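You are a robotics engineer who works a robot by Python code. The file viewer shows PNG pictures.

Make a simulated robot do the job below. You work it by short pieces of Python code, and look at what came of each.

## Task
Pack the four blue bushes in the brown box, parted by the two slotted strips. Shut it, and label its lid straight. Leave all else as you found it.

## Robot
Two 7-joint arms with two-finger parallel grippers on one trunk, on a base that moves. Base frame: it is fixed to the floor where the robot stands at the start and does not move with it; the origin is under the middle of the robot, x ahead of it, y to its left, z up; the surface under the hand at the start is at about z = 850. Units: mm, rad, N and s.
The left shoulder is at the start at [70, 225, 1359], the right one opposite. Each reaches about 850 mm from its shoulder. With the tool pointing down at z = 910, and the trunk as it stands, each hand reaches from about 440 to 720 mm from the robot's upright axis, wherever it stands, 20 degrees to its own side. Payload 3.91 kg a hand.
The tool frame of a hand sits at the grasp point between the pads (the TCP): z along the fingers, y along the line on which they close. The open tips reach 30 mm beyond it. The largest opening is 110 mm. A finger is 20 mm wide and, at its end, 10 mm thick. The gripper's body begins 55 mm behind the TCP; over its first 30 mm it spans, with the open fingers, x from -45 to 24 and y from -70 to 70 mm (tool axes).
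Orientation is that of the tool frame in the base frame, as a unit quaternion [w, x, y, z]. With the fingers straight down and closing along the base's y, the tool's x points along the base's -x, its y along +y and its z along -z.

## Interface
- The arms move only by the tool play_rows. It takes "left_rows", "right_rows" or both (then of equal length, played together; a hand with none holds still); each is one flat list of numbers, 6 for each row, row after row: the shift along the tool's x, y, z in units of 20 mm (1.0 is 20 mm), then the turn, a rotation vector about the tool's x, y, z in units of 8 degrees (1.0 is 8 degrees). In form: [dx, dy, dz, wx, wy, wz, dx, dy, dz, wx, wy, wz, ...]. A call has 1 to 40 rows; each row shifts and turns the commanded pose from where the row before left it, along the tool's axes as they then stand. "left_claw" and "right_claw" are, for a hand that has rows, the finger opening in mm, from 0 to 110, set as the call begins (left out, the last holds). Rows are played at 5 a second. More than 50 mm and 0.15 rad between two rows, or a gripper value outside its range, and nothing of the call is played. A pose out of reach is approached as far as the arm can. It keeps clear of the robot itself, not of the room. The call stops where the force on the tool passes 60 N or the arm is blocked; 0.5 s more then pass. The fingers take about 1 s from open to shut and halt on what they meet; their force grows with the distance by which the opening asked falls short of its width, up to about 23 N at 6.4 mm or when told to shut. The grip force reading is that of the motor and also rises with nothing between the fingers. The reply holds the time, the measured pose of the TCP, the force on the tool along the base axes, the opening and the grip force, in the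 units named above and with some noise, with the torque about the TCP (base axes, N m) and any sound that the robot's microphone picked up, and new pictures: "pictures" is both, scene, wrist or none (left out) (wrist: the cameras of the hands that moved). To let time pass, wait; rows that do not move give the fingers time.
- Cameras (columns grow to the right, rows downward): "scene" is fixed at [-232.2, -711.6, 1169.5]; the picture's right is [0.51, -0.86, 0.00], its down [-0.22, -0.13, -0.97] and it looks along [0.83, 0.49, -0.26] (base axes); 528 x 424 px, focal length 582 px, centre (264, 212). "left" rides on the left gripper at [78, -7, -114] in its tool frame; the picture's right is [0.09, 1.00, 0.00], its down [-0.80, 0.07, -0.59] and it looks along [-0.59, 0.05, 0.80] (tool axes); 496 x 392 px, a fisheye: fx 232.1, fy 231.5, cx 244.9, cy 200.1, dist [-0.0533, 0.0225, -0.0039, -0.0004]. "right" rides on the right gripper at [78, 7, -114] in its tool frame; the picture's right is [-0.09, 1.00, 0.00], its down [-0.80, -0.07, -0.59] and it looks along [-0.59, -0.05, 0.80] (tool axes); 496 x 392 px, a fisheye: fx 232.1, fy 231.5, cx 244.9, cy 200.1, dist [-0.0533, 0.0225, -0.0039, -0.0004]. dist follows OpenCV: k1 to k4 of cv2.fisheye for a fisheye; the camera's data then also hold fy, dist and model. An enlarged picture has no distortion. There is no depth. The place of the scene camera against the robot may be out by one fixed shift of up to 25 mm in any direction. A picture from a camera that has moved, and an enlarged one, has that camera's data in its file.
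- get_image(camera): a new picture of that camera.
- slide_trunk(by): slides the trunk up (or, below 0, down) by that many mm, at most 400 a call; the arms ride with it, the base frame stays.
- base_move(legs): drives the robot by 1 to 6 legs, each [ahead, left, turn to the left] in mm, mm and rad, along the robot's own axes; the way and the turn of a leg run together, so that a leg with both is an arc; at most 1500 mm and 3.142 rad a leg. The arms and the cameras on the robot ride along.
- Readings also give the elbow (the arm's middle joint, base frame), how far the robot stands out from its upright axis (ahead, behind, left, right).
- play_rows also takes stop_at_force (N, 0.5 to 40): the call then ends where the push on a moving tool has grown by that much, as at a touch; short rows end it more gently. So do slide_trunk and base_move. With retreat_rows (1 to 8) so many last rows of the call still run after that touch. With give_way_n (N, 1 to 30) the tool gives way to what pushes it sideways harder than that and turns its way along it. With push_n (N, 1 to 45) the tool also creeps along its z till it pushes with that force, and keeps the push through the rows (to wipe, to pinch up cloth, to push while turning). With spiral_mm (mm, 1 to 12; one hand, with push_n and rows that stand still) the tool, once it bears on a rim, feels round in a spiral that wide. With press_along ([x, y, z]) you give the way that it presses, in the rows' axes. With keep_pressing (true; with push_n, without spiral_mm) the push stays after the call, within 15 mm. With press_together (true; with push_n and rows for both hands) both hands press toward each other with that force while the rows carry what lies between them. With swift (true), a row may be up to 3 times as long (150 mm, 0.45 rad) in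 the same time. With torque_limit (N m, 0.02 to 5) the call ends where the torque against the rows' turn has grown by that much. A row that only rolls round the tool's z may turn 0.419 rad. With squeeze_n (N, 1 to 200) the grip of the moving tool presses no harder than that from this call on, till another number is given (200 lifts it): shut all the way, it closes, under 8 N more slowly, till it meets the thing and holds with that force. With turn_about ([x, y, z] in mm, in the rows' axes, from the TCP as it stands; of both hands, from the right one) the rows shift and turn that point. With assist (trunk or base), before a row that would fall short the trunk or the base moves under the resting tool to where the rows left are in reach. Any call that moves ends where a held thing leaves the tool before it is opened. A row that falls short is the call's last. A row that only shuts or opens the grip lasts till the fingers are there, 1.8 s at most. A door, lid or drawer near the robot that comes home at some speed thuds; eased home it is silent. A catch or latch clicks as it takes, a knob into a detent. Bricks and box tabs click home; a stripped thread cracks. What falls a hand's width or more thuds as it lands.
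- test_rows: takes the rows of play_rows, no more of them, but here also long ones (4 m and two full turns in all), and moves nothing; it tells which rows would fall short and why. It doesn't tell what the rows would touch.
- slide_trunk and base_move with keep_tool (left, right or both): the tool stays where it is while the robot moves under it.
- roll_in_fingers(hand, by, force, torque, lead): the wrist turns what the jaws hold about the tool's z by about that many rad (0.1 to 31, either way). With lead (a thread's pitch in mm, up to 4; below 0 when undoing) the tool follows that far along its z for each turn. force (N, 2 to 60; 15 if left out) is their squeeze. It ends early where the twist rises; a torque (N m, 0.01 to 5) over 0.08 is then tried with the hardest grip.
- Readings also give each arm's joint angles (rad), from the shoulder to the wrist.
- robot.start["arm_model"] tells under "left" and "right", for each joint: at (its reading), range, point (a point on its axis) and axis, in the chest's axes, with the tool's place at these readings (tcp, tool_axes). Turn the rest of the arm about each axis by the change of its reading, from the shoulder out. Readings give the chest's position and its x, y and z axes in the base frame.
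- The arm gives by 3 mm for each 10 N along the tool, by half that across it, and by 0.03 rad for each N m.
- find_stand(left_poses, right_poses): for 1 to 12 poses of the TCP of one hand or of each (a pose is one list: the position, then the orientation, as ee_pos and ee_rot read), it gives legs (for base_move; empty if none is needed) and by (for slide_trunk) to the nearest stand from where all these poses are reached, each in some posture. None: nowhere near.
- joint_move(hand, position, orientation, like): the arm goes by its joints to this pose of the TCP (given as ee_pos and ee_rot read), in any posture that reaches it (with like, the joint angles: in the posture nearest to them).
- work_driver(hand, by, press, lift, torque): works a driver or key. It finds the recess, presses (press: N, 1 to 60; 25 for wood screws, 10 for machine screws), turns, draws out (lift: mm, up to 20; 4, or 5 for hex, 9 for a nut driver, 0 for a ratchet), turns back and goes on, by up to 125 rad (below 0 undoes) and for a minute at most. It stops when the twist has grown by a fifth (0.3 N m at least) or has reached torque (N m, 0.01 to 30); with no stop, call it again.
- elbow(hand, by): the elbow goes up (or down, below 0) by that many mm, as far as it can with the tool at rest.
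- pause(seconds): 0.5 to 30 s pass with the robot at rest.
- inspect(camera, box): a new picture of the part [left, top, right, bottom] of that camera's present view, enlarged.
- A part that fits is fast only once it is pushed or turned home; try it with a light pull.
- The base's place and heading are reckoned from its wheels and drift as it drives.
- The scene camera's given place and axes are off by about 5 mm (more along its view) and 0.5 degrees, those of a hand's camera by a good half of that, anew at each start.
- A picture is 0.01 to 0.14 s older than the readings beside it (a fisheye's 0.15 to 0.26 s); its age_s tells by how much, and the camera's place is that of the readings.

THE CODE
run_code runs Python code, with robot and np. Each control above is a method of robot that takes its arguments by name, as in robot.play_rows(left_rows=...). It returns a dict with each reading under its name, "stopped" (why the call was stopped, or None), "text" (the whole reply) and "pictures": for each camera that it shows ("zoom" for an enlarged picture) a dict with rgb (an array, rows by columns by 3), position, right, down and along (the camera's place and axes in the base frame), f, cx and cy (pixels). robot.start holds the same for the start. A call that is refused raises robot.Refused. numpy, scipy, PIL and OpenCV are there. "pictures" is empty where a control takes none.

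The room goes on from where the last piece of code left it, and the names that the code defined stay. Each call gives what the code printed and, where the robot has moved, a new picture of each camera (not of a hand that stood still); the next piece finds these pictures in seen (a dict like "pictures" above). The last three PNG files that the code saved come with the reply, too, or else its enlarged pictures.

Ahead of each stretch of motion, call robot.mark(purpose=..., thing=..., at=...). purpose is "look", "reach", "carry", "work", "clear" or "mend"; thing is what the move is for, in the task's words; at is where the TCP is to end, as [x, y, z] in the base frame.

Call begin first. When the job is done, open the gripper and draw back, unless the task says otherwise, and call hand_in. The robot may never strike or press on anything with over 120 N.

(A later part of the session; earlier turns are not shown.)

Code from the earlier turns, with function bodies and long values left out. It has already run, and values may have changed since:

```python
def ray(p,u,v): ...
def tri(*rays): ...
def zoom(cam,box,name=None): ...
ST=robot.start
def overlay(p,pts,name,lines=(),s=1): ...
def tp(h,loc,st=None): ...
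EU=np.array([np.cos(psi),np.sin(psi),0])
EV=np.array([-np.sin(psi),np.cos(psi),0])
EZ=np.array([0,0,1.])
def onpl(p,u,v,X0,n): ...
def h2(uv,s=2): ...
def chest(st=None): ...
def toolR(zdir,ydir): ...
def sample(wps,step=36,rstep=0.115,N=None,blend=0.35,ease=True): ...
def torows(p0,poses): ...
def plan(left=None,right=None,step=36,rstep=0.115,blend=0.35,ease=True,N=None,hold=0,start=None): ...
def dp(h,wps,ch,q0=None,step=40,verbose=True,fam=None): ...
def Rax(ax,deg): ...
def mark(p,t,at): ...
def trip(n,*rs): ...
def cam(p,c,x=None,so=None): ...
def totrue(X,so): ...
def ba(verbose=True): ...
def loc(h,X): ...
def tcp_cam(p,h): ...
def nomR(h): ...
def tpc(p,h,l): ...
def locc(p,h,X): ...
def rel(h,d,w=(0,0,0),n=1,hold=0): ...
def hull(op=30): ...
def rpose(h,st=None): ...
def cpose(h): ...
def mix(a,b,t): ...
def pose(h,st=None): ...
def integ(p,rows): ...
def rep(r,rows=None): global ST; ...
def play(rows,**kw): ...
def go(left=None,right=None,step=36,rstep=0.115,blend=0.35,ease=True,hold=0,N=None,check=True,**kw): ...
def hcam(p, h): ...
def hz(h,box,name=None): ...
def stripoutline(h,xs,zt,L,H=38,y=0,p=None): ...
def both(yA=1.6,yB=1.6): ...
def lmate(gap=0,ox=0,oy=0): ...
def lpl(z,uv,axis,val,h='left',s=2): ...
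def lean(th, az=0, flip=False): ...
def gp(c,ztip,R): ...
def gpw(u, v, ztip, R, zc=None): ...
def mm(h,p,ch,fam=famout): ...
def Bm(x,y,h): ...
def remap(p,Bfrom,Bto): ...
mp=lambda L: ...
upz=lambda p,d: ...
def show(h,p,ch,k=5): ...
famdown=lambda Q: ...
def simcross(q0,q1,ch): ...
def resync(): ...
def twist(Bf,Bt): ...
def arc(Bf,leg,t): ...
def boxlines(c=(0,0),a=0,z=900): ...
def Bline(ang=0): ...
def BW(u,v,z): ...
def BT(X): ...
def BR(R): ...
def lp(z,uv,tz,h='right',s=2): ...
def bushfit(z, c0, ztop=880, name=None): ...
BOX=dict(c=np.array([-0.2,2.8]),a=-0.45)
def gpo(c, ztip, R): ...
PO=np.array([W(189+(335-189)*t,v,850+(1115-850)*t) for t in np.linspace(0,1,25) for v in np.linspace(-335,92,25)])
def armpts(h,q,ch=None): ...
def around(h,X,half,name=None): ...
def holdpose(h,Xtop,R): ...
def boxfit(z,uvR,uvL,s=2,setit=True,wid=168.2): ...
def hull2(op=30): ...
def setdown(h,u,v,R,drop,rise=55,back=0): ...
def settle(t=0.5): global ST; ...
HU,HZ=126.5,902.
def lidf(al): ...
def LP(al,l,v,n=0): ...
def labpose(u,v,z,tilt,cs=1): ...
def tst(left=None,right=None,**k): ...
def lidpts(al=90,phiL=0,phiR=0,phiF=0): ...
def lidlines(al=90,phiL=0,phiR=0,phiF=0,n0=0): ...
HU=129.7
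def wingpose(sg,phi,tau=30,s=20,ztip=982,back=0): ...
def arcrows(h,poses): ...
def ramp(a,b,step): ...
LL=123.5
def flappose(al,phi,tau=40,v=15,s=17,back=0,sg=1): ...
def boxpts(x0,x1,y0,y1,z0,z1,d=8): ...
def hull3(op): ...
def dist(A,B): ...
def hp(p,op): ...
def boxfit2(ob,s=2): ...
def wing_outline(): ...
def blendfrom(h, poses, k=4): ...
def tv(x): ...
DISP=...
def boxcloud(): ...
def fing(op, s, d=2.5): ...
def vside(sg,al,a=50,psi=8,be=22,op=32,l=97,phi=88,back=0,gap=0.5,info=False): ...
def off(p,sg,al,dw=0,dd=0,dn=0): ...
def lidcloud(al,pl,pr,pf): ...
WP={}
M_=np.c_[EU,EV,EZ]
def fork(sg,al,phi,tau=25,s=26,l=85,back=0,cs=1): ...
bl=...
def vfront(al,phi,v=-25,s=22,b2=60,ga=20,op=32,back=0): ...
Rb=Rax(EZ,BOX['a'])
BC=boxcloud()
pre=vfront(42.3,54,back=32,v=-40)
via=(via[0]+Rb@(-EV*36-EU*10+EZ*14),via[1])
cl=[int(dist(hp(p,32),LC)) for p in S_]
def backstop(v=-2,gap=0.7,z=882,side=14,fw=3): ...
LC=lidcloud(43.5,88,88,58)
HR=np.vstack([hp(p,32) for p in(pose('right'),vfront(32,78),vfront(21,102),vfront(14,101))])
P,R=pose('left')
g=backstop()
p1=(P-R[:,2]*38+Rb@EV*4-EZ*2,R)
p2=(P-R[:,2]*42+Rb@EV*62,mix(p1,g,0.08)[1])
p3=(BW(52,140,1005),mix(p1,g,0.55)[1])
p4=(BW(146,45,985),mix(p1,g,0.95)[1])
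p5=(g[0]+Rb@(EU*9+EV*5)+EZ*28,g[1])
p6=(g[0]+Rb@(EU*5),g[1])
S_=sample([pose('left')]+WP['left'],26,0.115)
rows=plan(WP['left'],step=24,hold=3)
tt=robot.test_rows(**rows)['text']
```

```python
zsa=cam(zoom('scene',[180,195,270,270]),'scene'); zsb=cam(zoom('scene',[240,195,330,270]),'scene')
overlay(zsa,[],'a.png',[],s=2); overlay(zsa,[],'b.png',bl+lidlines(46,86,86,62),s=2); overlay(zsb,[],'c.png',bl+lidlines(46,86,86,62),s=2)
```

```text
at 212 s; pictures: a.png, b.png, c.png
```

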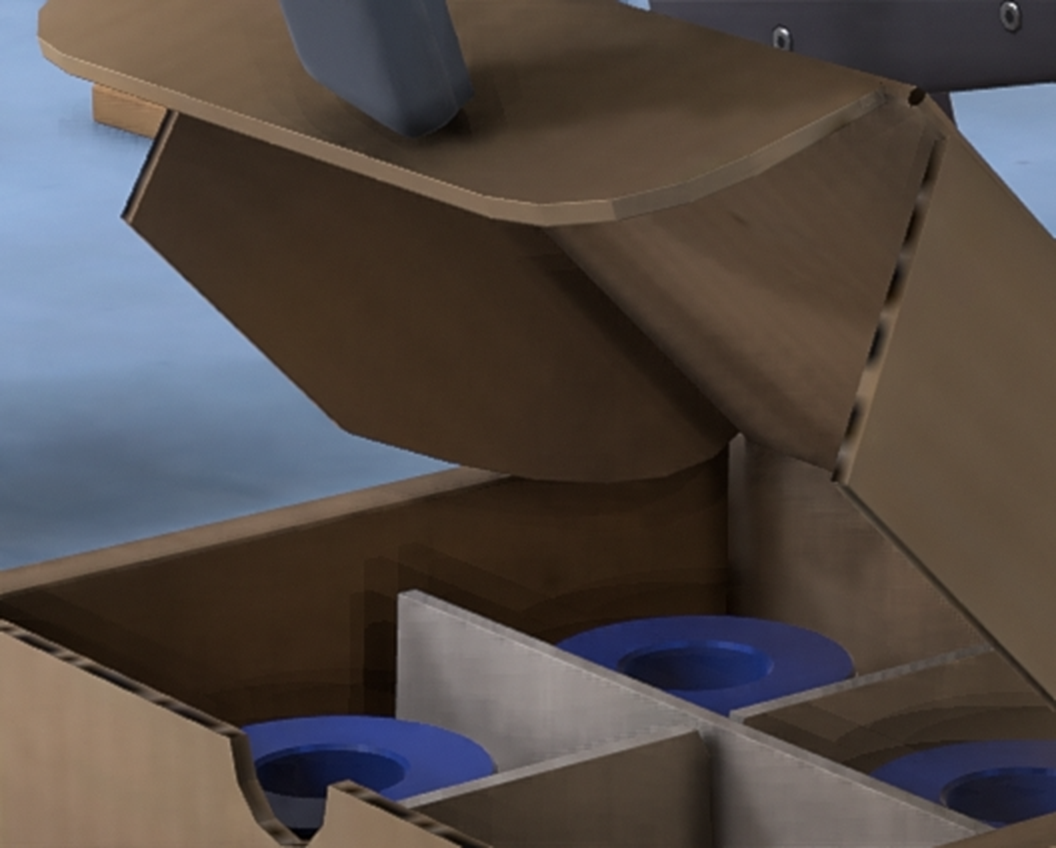

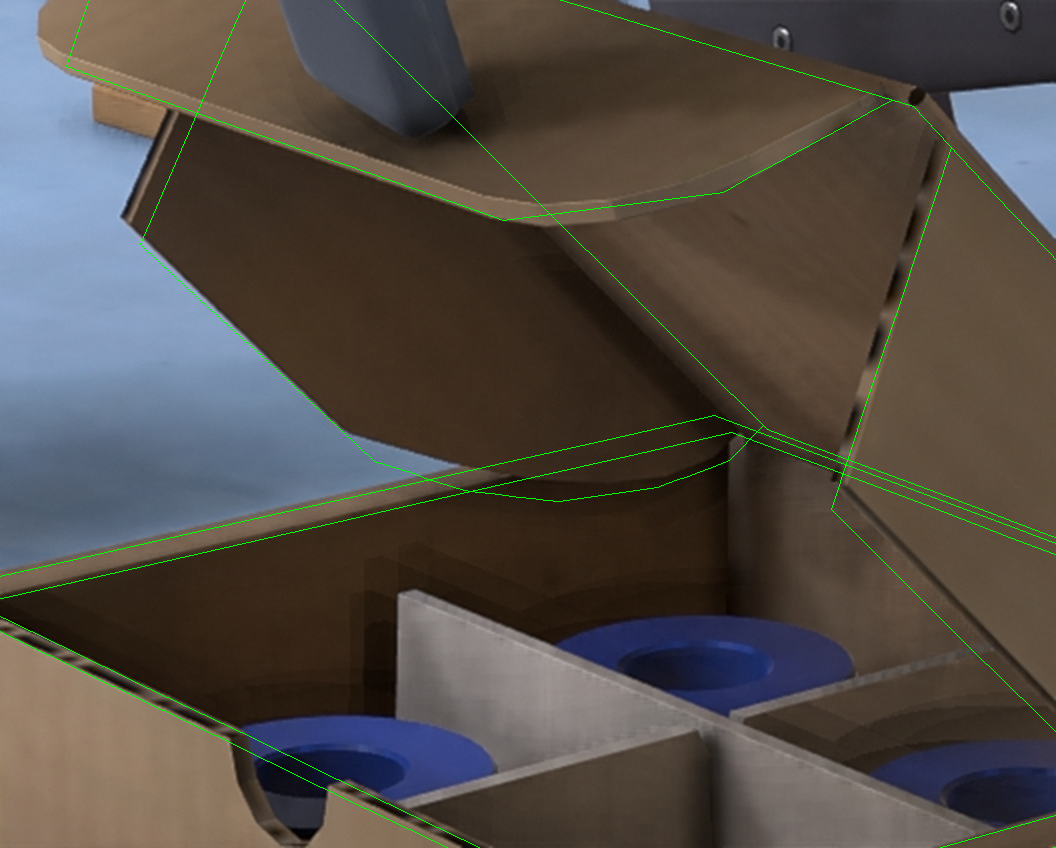

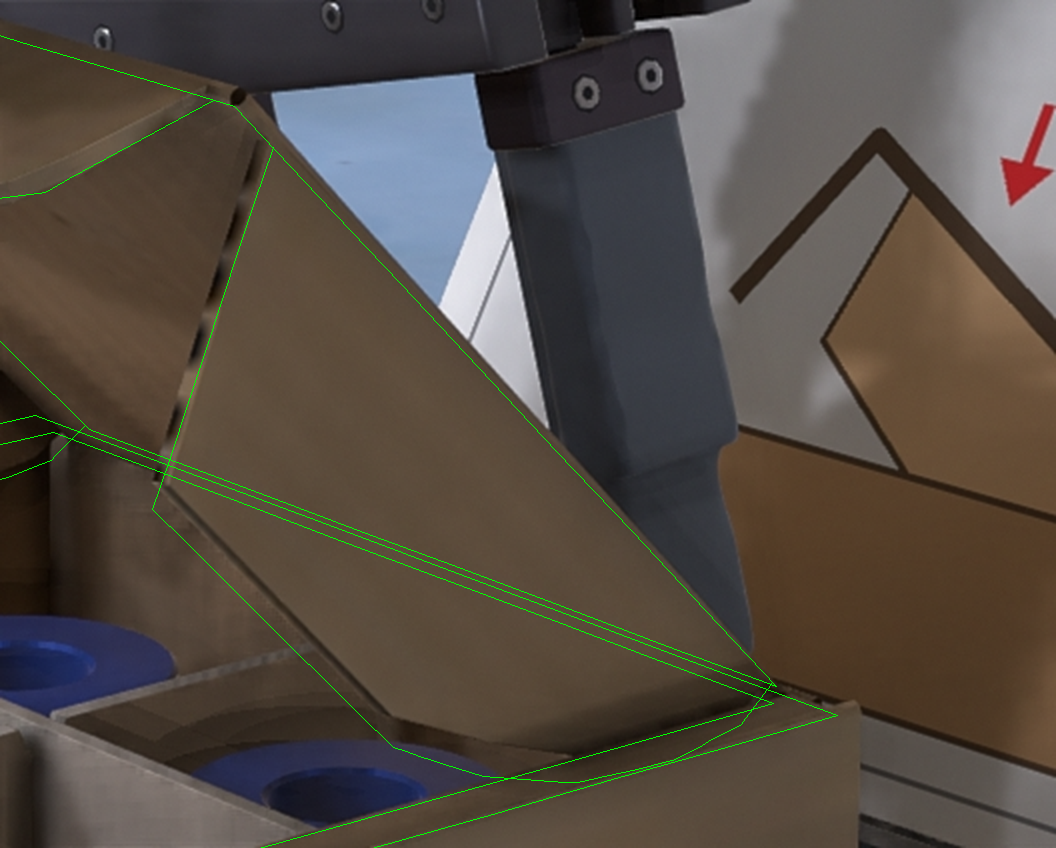

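```python
def vb(al,phi,b2=60,op=32.4,**k):
    s=(op*np.cos(np.radians(b2-al))-1.5+1.5*np.cos(np.radians(phi)))/np.sin(np.radians(phi))
    return vfront(al,phi,s=s,b2=b2,op=op,**k)
wp=[vb(43,76),vb(37,88),vb(30,96),vb(23,101)]
print([BT(p[0]).round(1) for p in [pose('right')]+wp])
mark('work','lid flap',wp[-1][0])
r=go(right=wp,step=5,hold=3,stop_at_force=12)
for h in('left','right'): print(h,(np.array(r.get(h+'_mean force',r[h+'_ft_force']))@M_).round(1),r[h+'_ft_torque'])
zsa=cam(zoom('scene',[165,205,295,315]),'scene'); zr9=hz('right',[170,20,370,220])
overlay(zsa,[],'a.png',[],s=2); overlay(zsa,[],'b.png',bl+lidlines(23,88,88,101),s=2); overlay(zr9,[],'c.png',bl+lidlines(23,88,88,101),s=2)
```

```text
[array([  12.8,  -27.3, 1022.2]), array([  11. ,  -25.9, 1006.2]), array([ 10.3, -25.9, 990.7]), array([  8.8, -25.9, 975.6]), array([  7.7, -25.9, 962. ])]
t 214.1 stopped stopped in row 8 (right hand): the force on the tool changed by as much as was asked; the commanded pose now lies on the row's line, as far along as the tool got
  left T [144.5   8.2 909.7] dev 3.9 z [0.041, -0.246, -0.968] y [0.076, 0.967, -0.243] F [ 0.9 -0.3 -1.3] open 69.6 grip 0.0 q [0.98, 0.01, -1.28, 0.56, -1.02, -0.29, 1.8]
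  right T [   8.   -16.3 1004.1] dev 42.1 z [0.494, 0.308, -0.813] y [-0.863, 0.064, -0.501] F [ 0.  -1.1  1.2] open 32.5 grip 0.1 q [0.38, 0.66, -1.08, 1.94, -0.42, -0.93, 0.08]
   ["stopped in row 8 (right hand): the force on the tool changed by as much as was asked; the commanded pose now lies on the row's line, as far along as the tool got"]
left [ 0.9 -0.3 -1.3] [0.05, -0.05, 0.04]
right [ 0.  -1.1  1.2] [0.03, 0.01, 0.0]
at 214 s; pictures: scene, right, a.png, b.png, c.png
```

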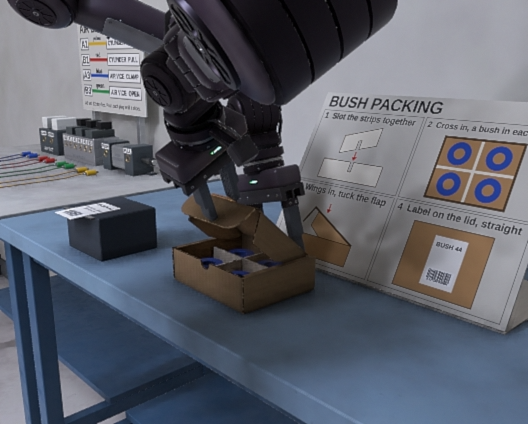

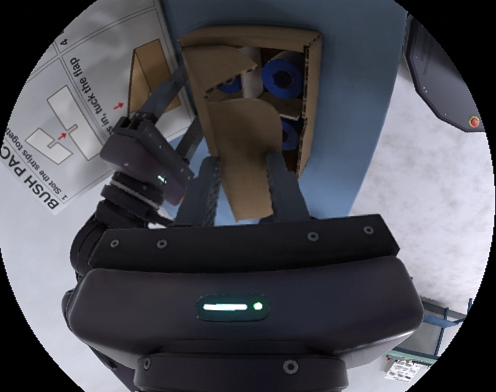

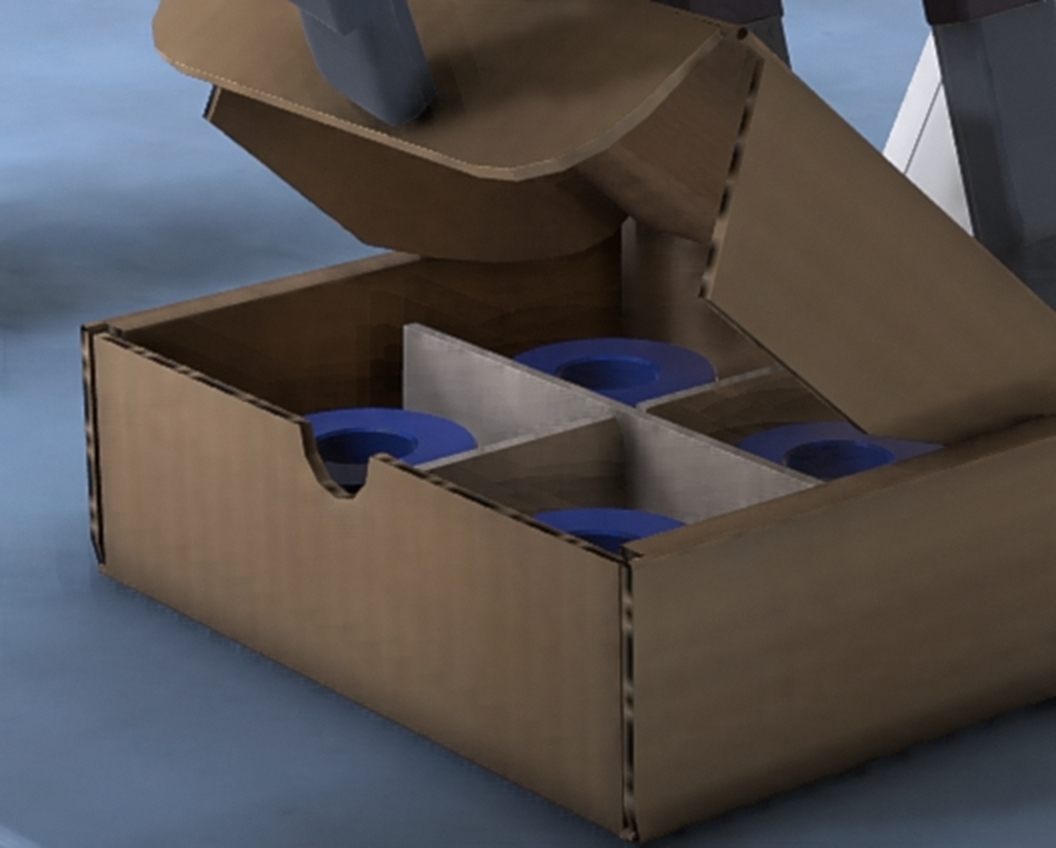

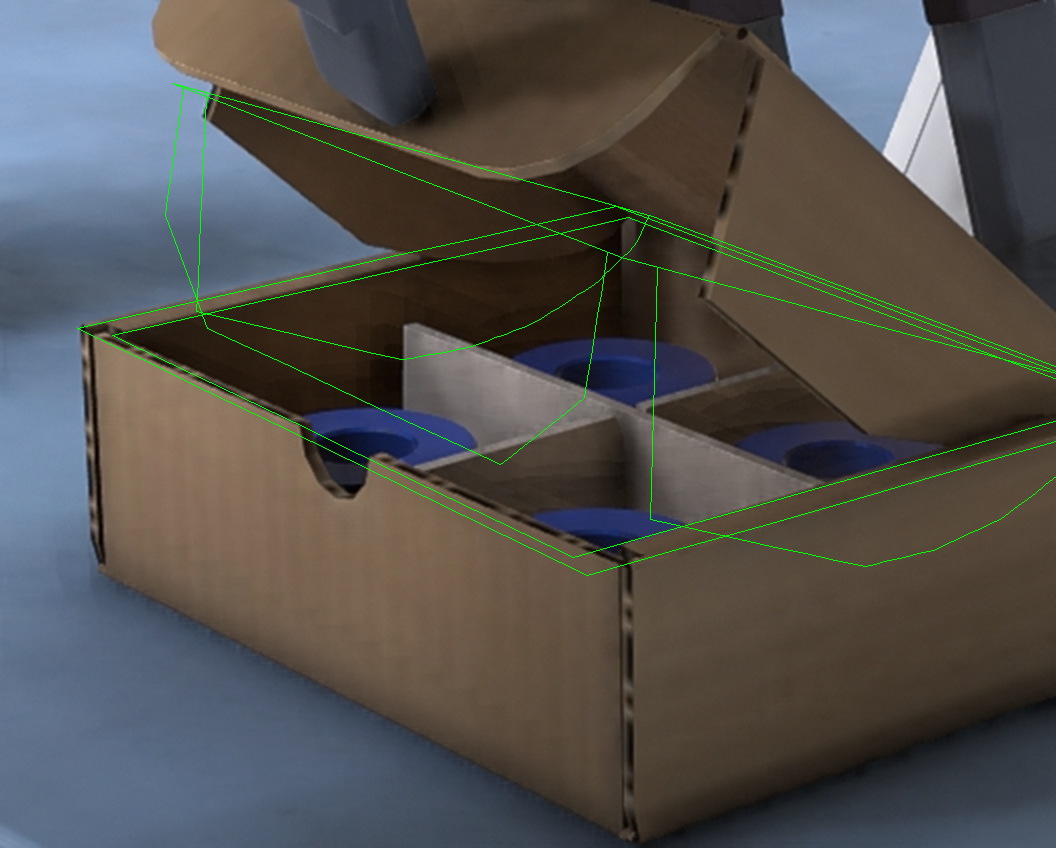

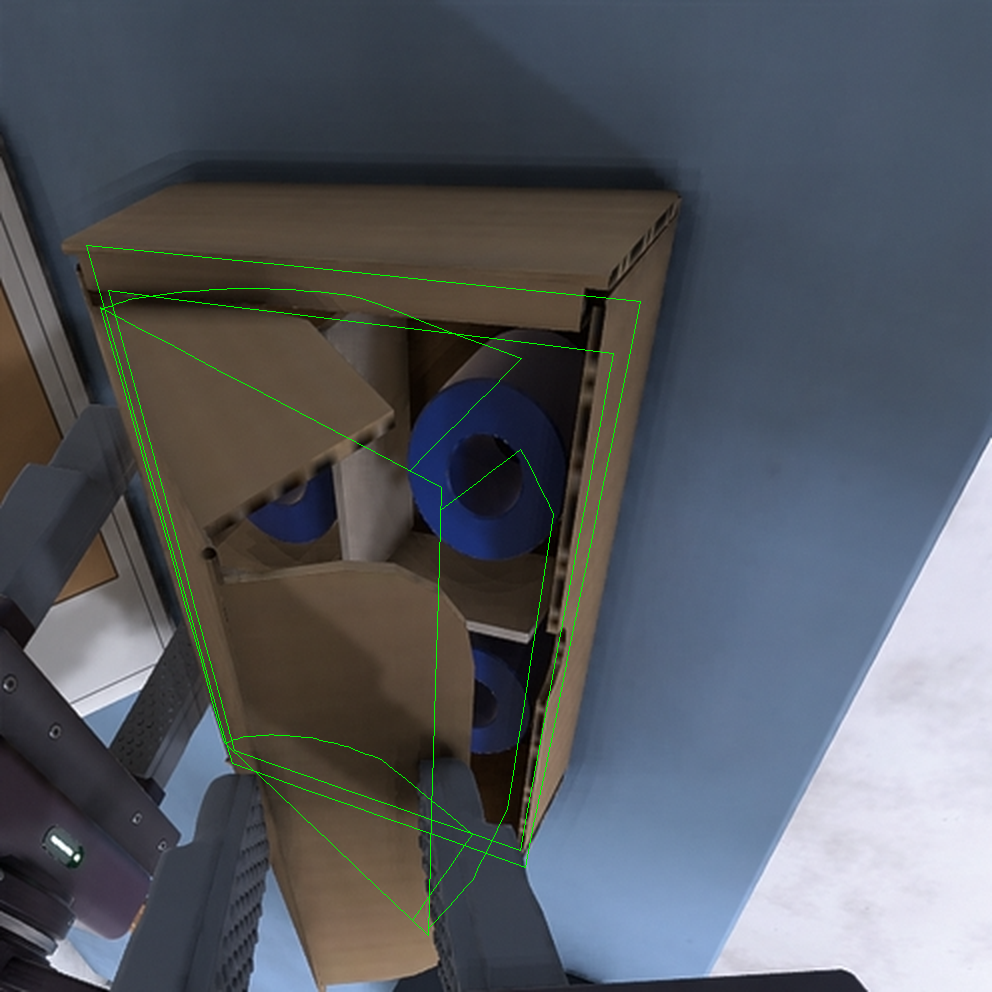

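```python
zsa=cam(zoom('scene',[185,205,250,258]),'scene'); zsb=cam(zoom('scene',[160,180,330,320]),'scene'); zl9=hz('left',[100,0,496,300])
overlay(zsa,[],'a.png',[],s=2); overlay(zsb,[],'b.png',[],s=2); overlay(zl9,[],'c.png',[],s=2)
print(dist(hp(pose('left'),70),hp(pose('right'),32)))
print(ST['left_elbow'],ST['right_elbow'])
```

```text
22.531325513322475
[325.9, -26.7, 1272.0] [2.6, -561.8, 1207.1]
at 214 s; pictures: a.png, b.png, c.png
```

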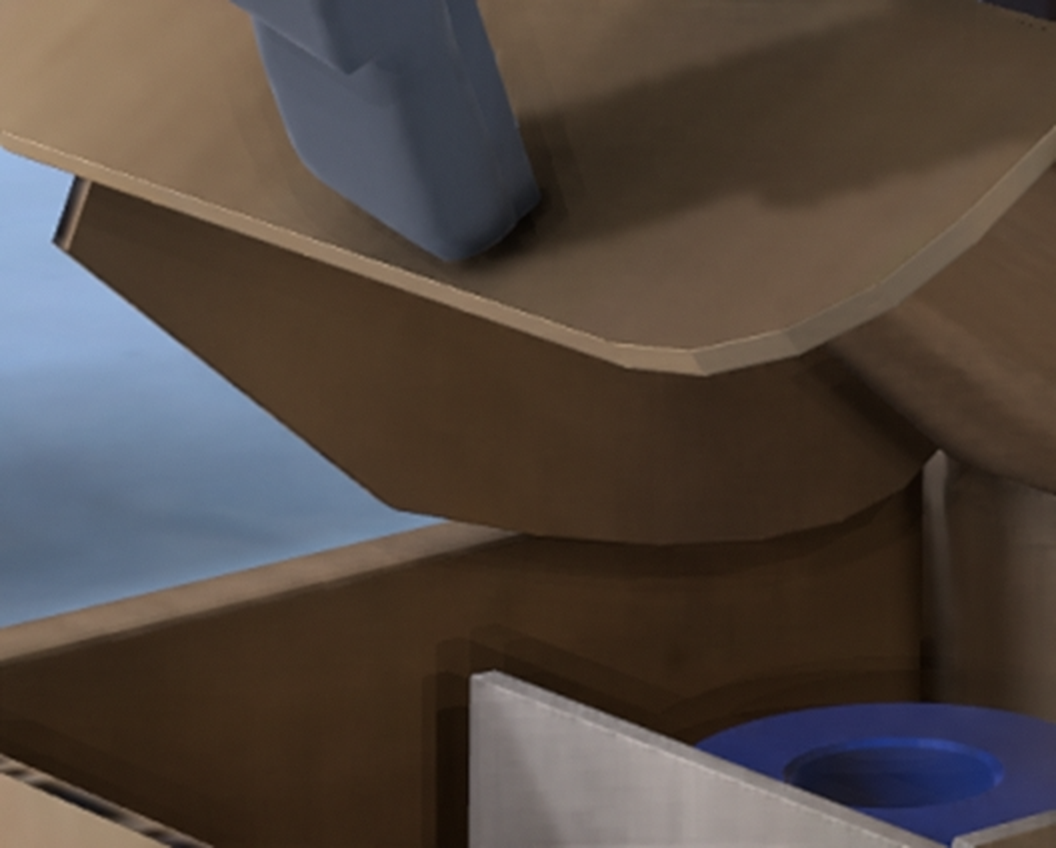

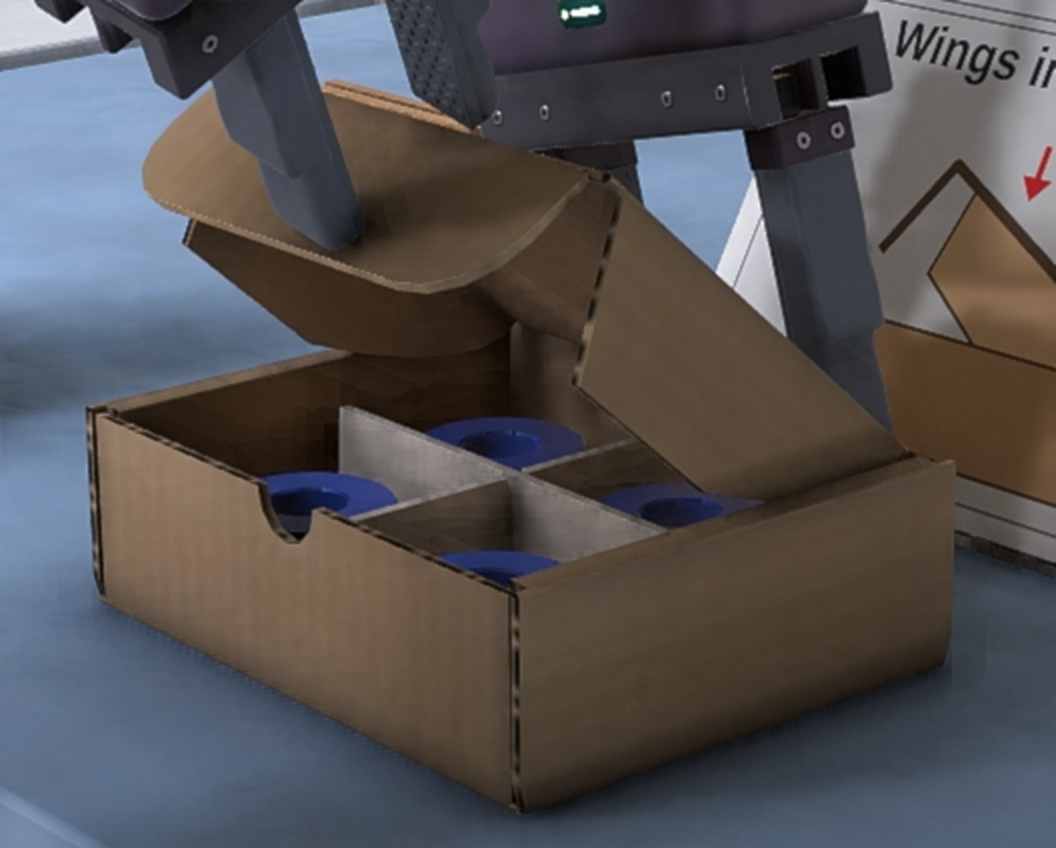

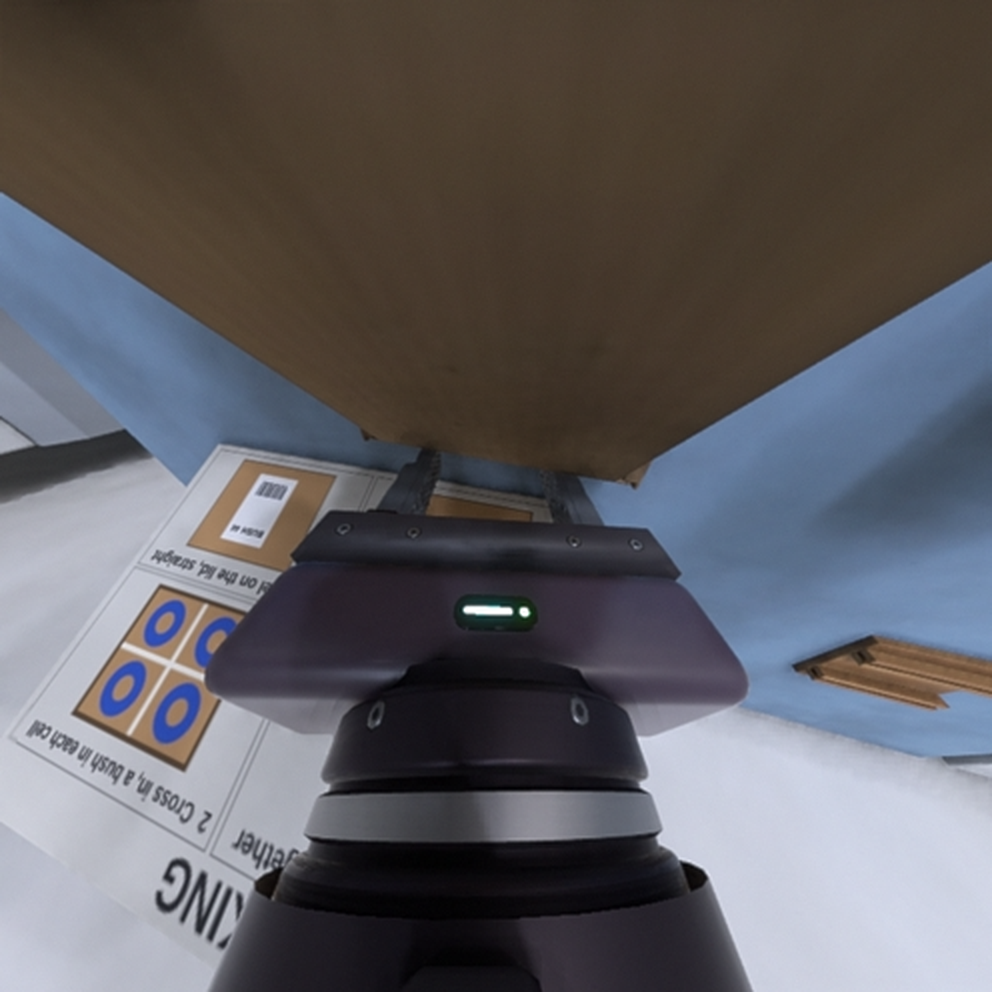

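```python
boxfit2([(zsb,'FL',(88,407)),(zsb,'FR',(514,590)),(zsb,'FRb',(517,810)),(zsb,'BR',(953,461)),(zsb,'BRb',(945,662)),(zr9,'BR',(64,243)),(zr9,'BRb',(180,184)),(zr9,'FRb',(680,192)),(zr9,'FR',(608,277))])
bl=boxlines(BOX['c'],BOX['a'],901.5); Rb=Rax(EZ,BOX['a'])
for n,a,b in(('crease',(606,177),(209,553)),('Rwing corner',(580,386),(393,420)),('Rwing low',(701,487),(312,322)),('FR',(514,590),(608,277)),('BR',(953,461),(64,243))):
    X,e=tri(ray(zsb,*h2(a)),ray(zr9,*h2(b))); q=BT(X); d_=np.array([HU-q[0],q[2]-HZ]); print(n,q.round(1),e,'r %.1f ang %.1f'%(np.hypot(*d_),np.degrees(np.arctan2(d_[1],d_[0]))))
for v in(73,75,77,79,81):
    print(v,[BT(onpl(zsb,*h2(p),BW(0,v,0),Rb@EV)).round(1).tolist() for p in((186,243),(305,339))])
for y in(-16.2,16.2): print([BT(tp('right',[x,y,30])).round(1) for x in(-10,10)])
for y in(-35,35): print([BT(tp('left',[10,y,z])).round(1) for z in(0,30)])
overlay(zsb,[],'a.png',bl+lidlines(40.5,86,88,72),s=2); overlay(zr9,[],'b.png',bl+lidlines(40.5,86,88,72),s=2)
```

```text
box [ 3.7 10.2] -2.46 res [1.2 2.1 2.9 1.3 2.4 2.4 1.4 0.8 1.3]
crease [ 33.1 -74.9 985.4] [0.1, 0.1] r 127.6 ang 40.8
Rwing corner [ 23.5 -76.7 941.4] [0.5, 0.5] r 113.2 ang 20.3
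Rwing low [ 56.3 -78.9 911.6] [0.1, 0.1] r 74.0 ang 7.5
FR [ -1.4 -86.2 904.2] [0.4, 0.4] r 131.2 ang 1.0
BR [126.5 -87.4 904. ] [0.1, 0.1] r 3.8 ang 31.6
73 [[22.2, 73.0, 942.0], [56.4, 73.0, 910.6]]
75 [[23.4, 75.0, 941.3], [57.7, 75.0, 909.8]]
77 [[24.7, 77.0, 940.7], [59.1, 77.0, 909.1]]
79 [[26.0, 79.0, 940.0], [60.5, 79.0, 908.3]]
81 [[27.3, 81.0, 939.4], [61.8, 81.0, 907.6]]
[array([ 32.5,  -7.4, 990.8]), array([ 35.3, -26.3, 984.8])]
[array([  4.4,  -6.5, 974.5]), array([  7.3, -25.4, 968.6])]
[array([129.6, -29.7, 917.6]), array([131.1, -37.1, 888.6])]
[array([132. ,  38.1, 900.6]), array([133.5,  30.8, 871.6])]
at 214 s; pictures: a.png, b.png
```

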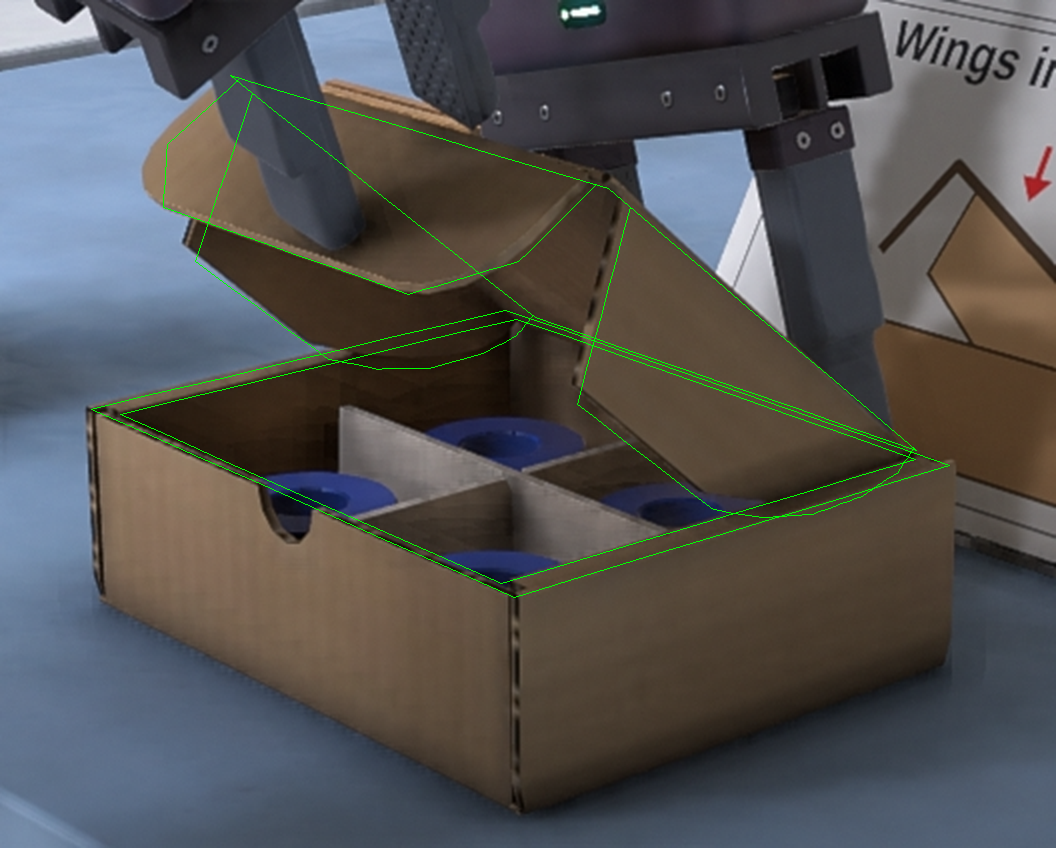

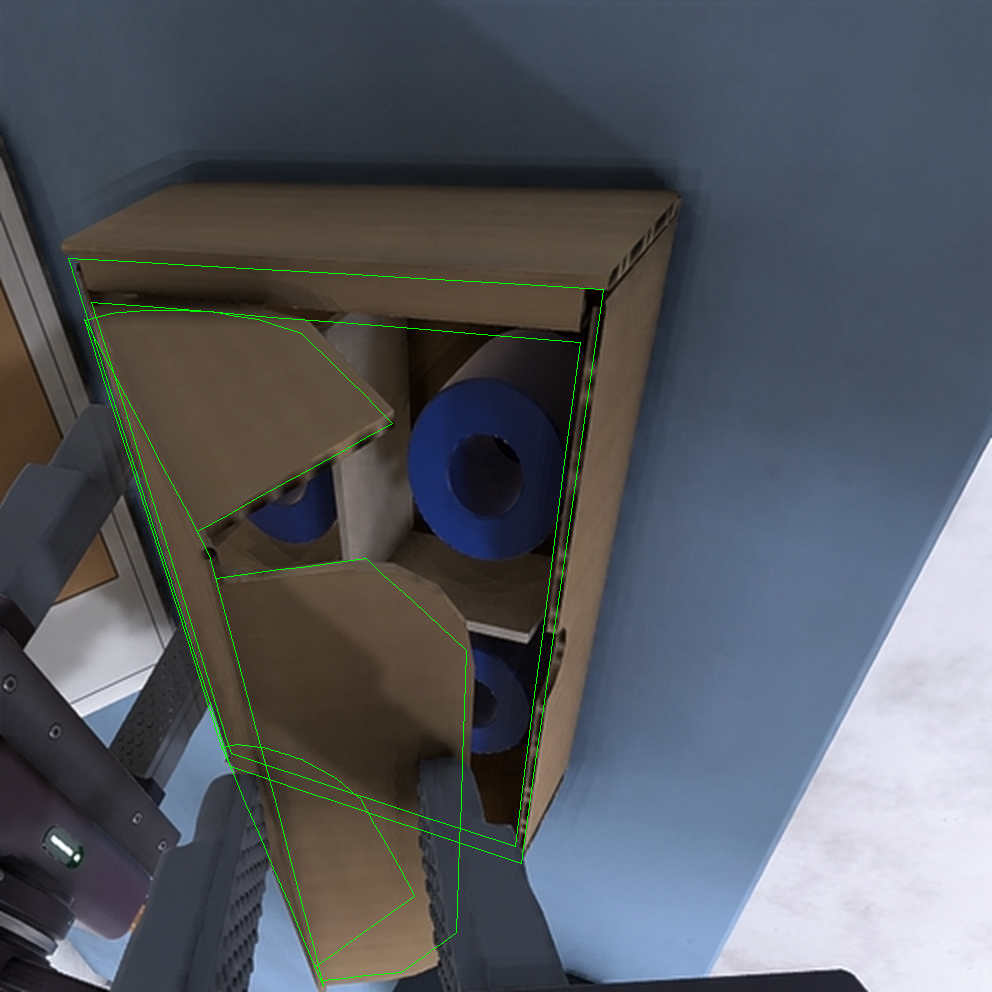

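```python
P,R=pose('right')
p1=(P+Rb@(EU*6)+EZ*0.5,R); q=vb(40,90); p2=(q[0]+EZ*1.0,q[1])
wp=[p1,p2,vb(35,95),vb(29,98),vb(23.5,101)]
print([BT(p[0]).round(1) for p in [pose('right')]+wp])
mark('work','lid flap',wp[-1][0])
r=go(right=wp,step=4.5,hold=3,blend=0.25,stop_at_force=11)
for h in('left','right'): print(h,(np.array(r.get(h+'_mean force',r[h+'_ft_force']))@M_).round(1),r[h+'_ft_torque'])
zsa=cam(zoom('scene',[165,205,295,315]),'scene'); zr9=hz('right',[170,20,370,220])
overlay(zsa,[],'a.png',[],s=2); overlay(zsa,[],'b.png',bl+lidlines(23.5,88,88,101),s=2); overlay(zr9,[],'c.png',bl+lidlines(23.5,88,88,101),s=2)
```

```text
[array([   5.4,  -26.3, 1004.1]), array([  11.4,  -26.3, 1004.6]), array([ 13.6, -25.9, 996.7]), array([ 11.5, -25.9, 985. ]), array([  9.1, -25.9, 973.3]), array([  7.9, -25.9, 962.9])]
t 215.5 stopped stopped in row 4 (right hand): the force on the tool changed by as much as was asked; the commanded pose now lies on the row's line, as far along as the tool got
  right T [  12.   -14.9 1005.8] dev 42.9 z [0.493, 0.311, -0.813] y [-0.863, 0.061, -0.501] F [-0.9 -0.4  2.4] open 32.5 grip 0.0 q [0.38, 0.65, -1.06, 1.94, -0.45, -0.93, 0.09]
   ["stopped in row 4 (right hand): the force on the tool changed by as much as was asked; the commanded pose now lies on the row's line, as far along as the tool got"]
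left [ 1.1  0.6 -0.6] [-0.01, -0.03, 0.03]
right [-0.9 -0.4  2.4] [-0.02, -0.02, -0.03]
at 216 s; pictures: scene, right, a.png, b.png, c.png
```

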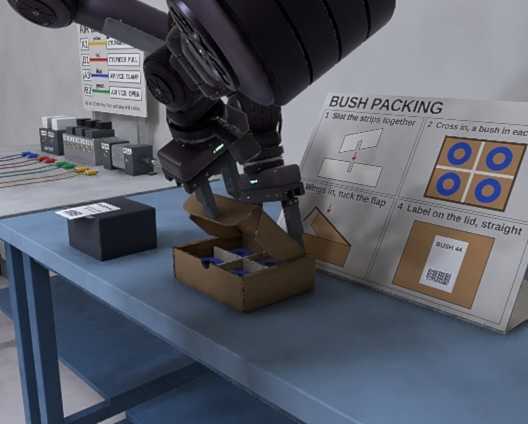

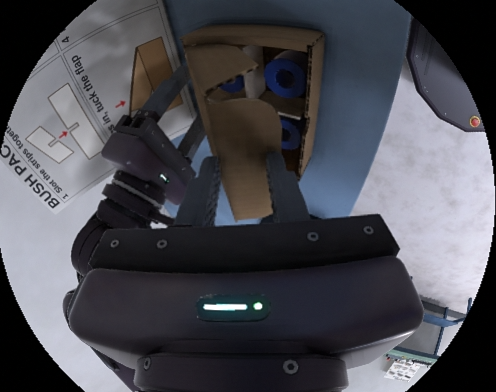

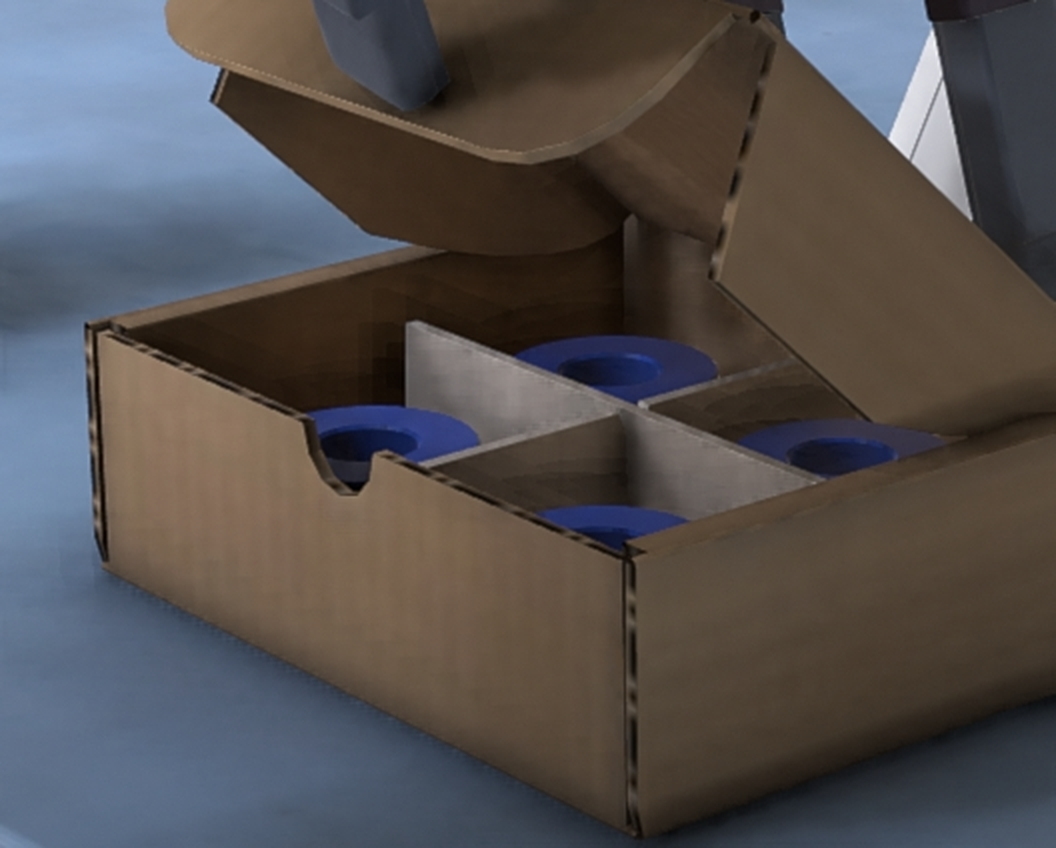

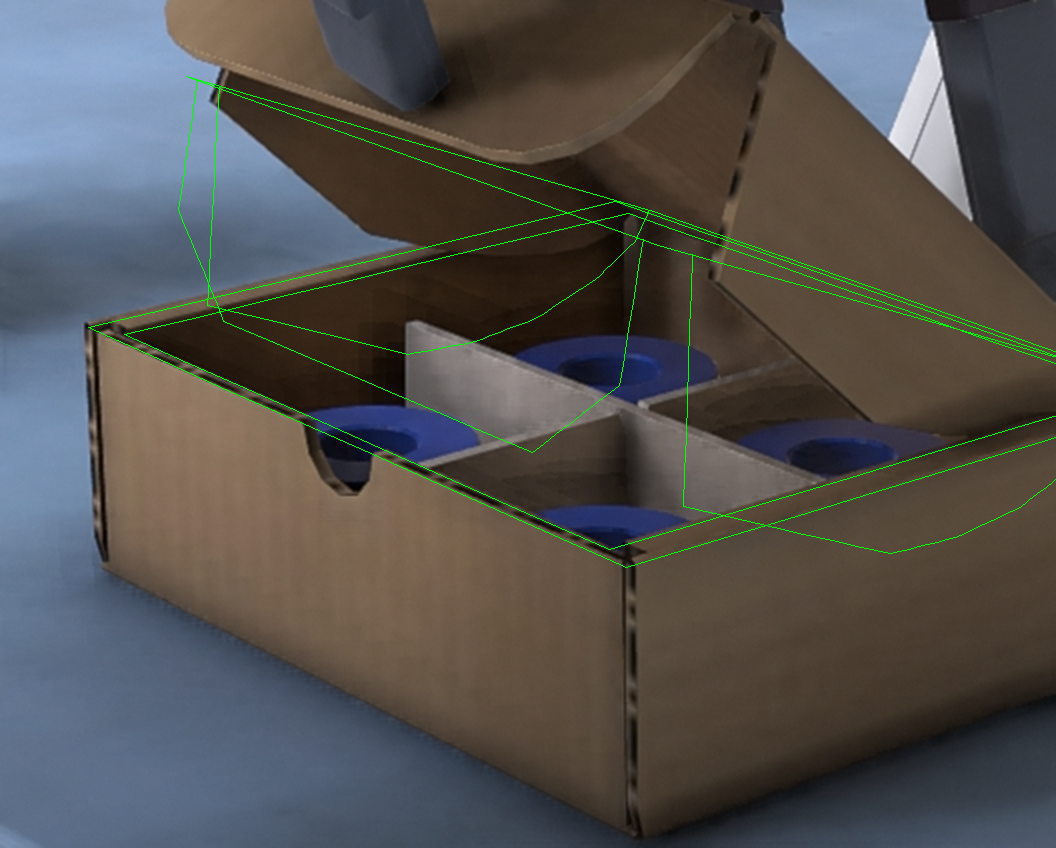

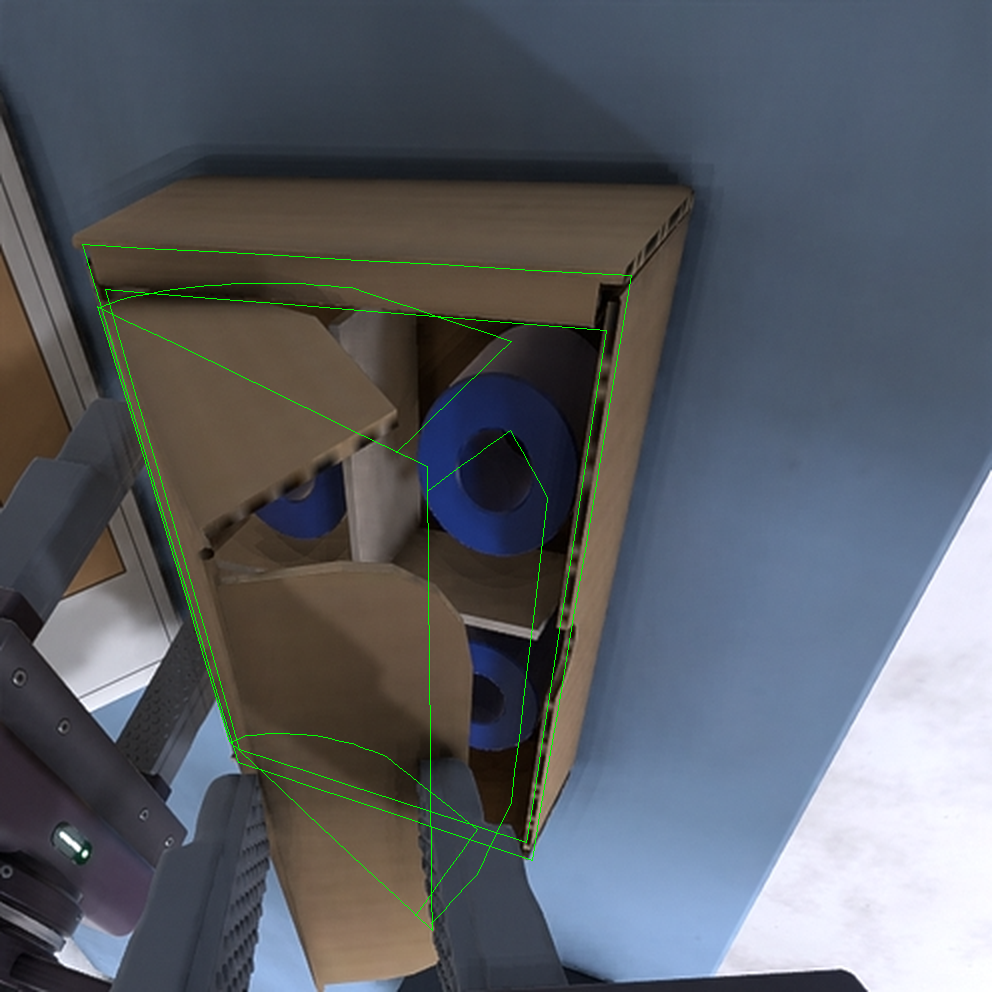

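```python
BOX['c']=BOX['c']+np.array([0.5,0.2]); bl=boxlines(BOX['c'],BOX['a'],901.5)
P,R=pose('right'); cax=-R[:,1]
print('K',BT(tp('right',[10,16.2,30])).round(1),'U',BT(tp('right',[10,-16.2,30])).round(1),'crease',BT(LP(42,LL,-25)).round(1))
p1=(P+cax*3.3,R)
def vb2(al,phi,b2=75,op=39,s=None,**k):
    s0=(op*np.cos(np.radians(b2-al))-1.5+1.5*np.cos(np.radians(phi)))/np.sin(np.radians(phi))
    return vfront(al,phi,s=s or s0,b2=b2,op=op,**k)
wp=[vb2(41.5,80,67,s=31),vb2(40.5,89,75,s=30),vb2(35,95),vb2(29,98),vb2(23.5,101)]
print([BT(p[0]).round(1) for p in [pose('right'),p1]+wp])
HL=hp(pose('left'),70); print([round(dist(hp(p,39),HL)) for p in wp+[vb2(14,101)]])
rows=plan(right=wp,step=4.5,rstep=0.04,blend=0.3,hold=3,start={'right':p1})
rows['right_rows']=torows(pose('right'),[p1])+[0.]*12+rows['right_rows']
tt=robot.test_rows(**rows)['text']; print(tt,len(rows['right_rows'])//6)
if 'every row' in tt and min(dist(hp(p,39),HL) for p in wp)>10:
    mark('work','lid flap',wp[-1][0])
    r=play(rows,right_claw=39,stop_at_force=13)
    for h in('left','right'): print(h,(np.array(r.get(h+'_mean force',r[h+'_ft_force']))@M_).round(1),r[h+'_ft_torque'])
    zsa=cam(zoom('scene',[165,205,295,315]),'scene'); zr9=hz('right',[150,20,350,220])
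    overlay(zsa,[],'a.png',[],s=2); overlay(zsa,[],'b.png',bl+lidlines(23.5,88,88,101),s=2); overlay(zr9,[],'c.png',bl+lidlines(23.5,88,88,101),s=2)
```

```text
K [ 10.7 -24.  970.3] U [ 38.7 -24.8 986.6] crease [ 37.9 -25.  984.6]
[array([   8.9,  -24.9, 1005.8]), array([  11.7,  -25. , 1007.5]), array([  17.6,  -25.9, 1002.4]), array([ 25.4, -25.9, 996.3]), array([ 23.7, -25.9, 984.6]), array([ 21.8, -25.9, 974.1]), array([ 20.7, -25.9, 964.8])]
[23, 27, 30, 31, 29, 27]
every row is in reach 22
t 220.2 stopped None
  left T [144.6   8.5 909.9] dev 2.0 z [0.042, -0.246, -0.968] y [0.075, 0.967, -0.242] F [ 2.6 -0.1 -0.7] open 69.7 grip 0.0 q [0.98, 0.01, -1.28, 0.55, -1.02, -0.29, 1.8]
  right T [ 23.  -15.8 965. ] dev 3.1 z [0.256, 0.332, -0.908] y [-0.965, 0.042, -0.257] F [-4.4  1.3  4.5] open 39.5 grip 2.6 q [0.41, 0.48, -0.87, 1.66, -0.94, -0.8, 0.3]
left [ 2.9 -0.6 -0.2] [0.01, -0.01, 0.07]
right [-5.1  0.1  5.3] [0.02, -0.02, -0.04]
at 220 s; pictures: scene, right, a.png, b.png, c.png
```

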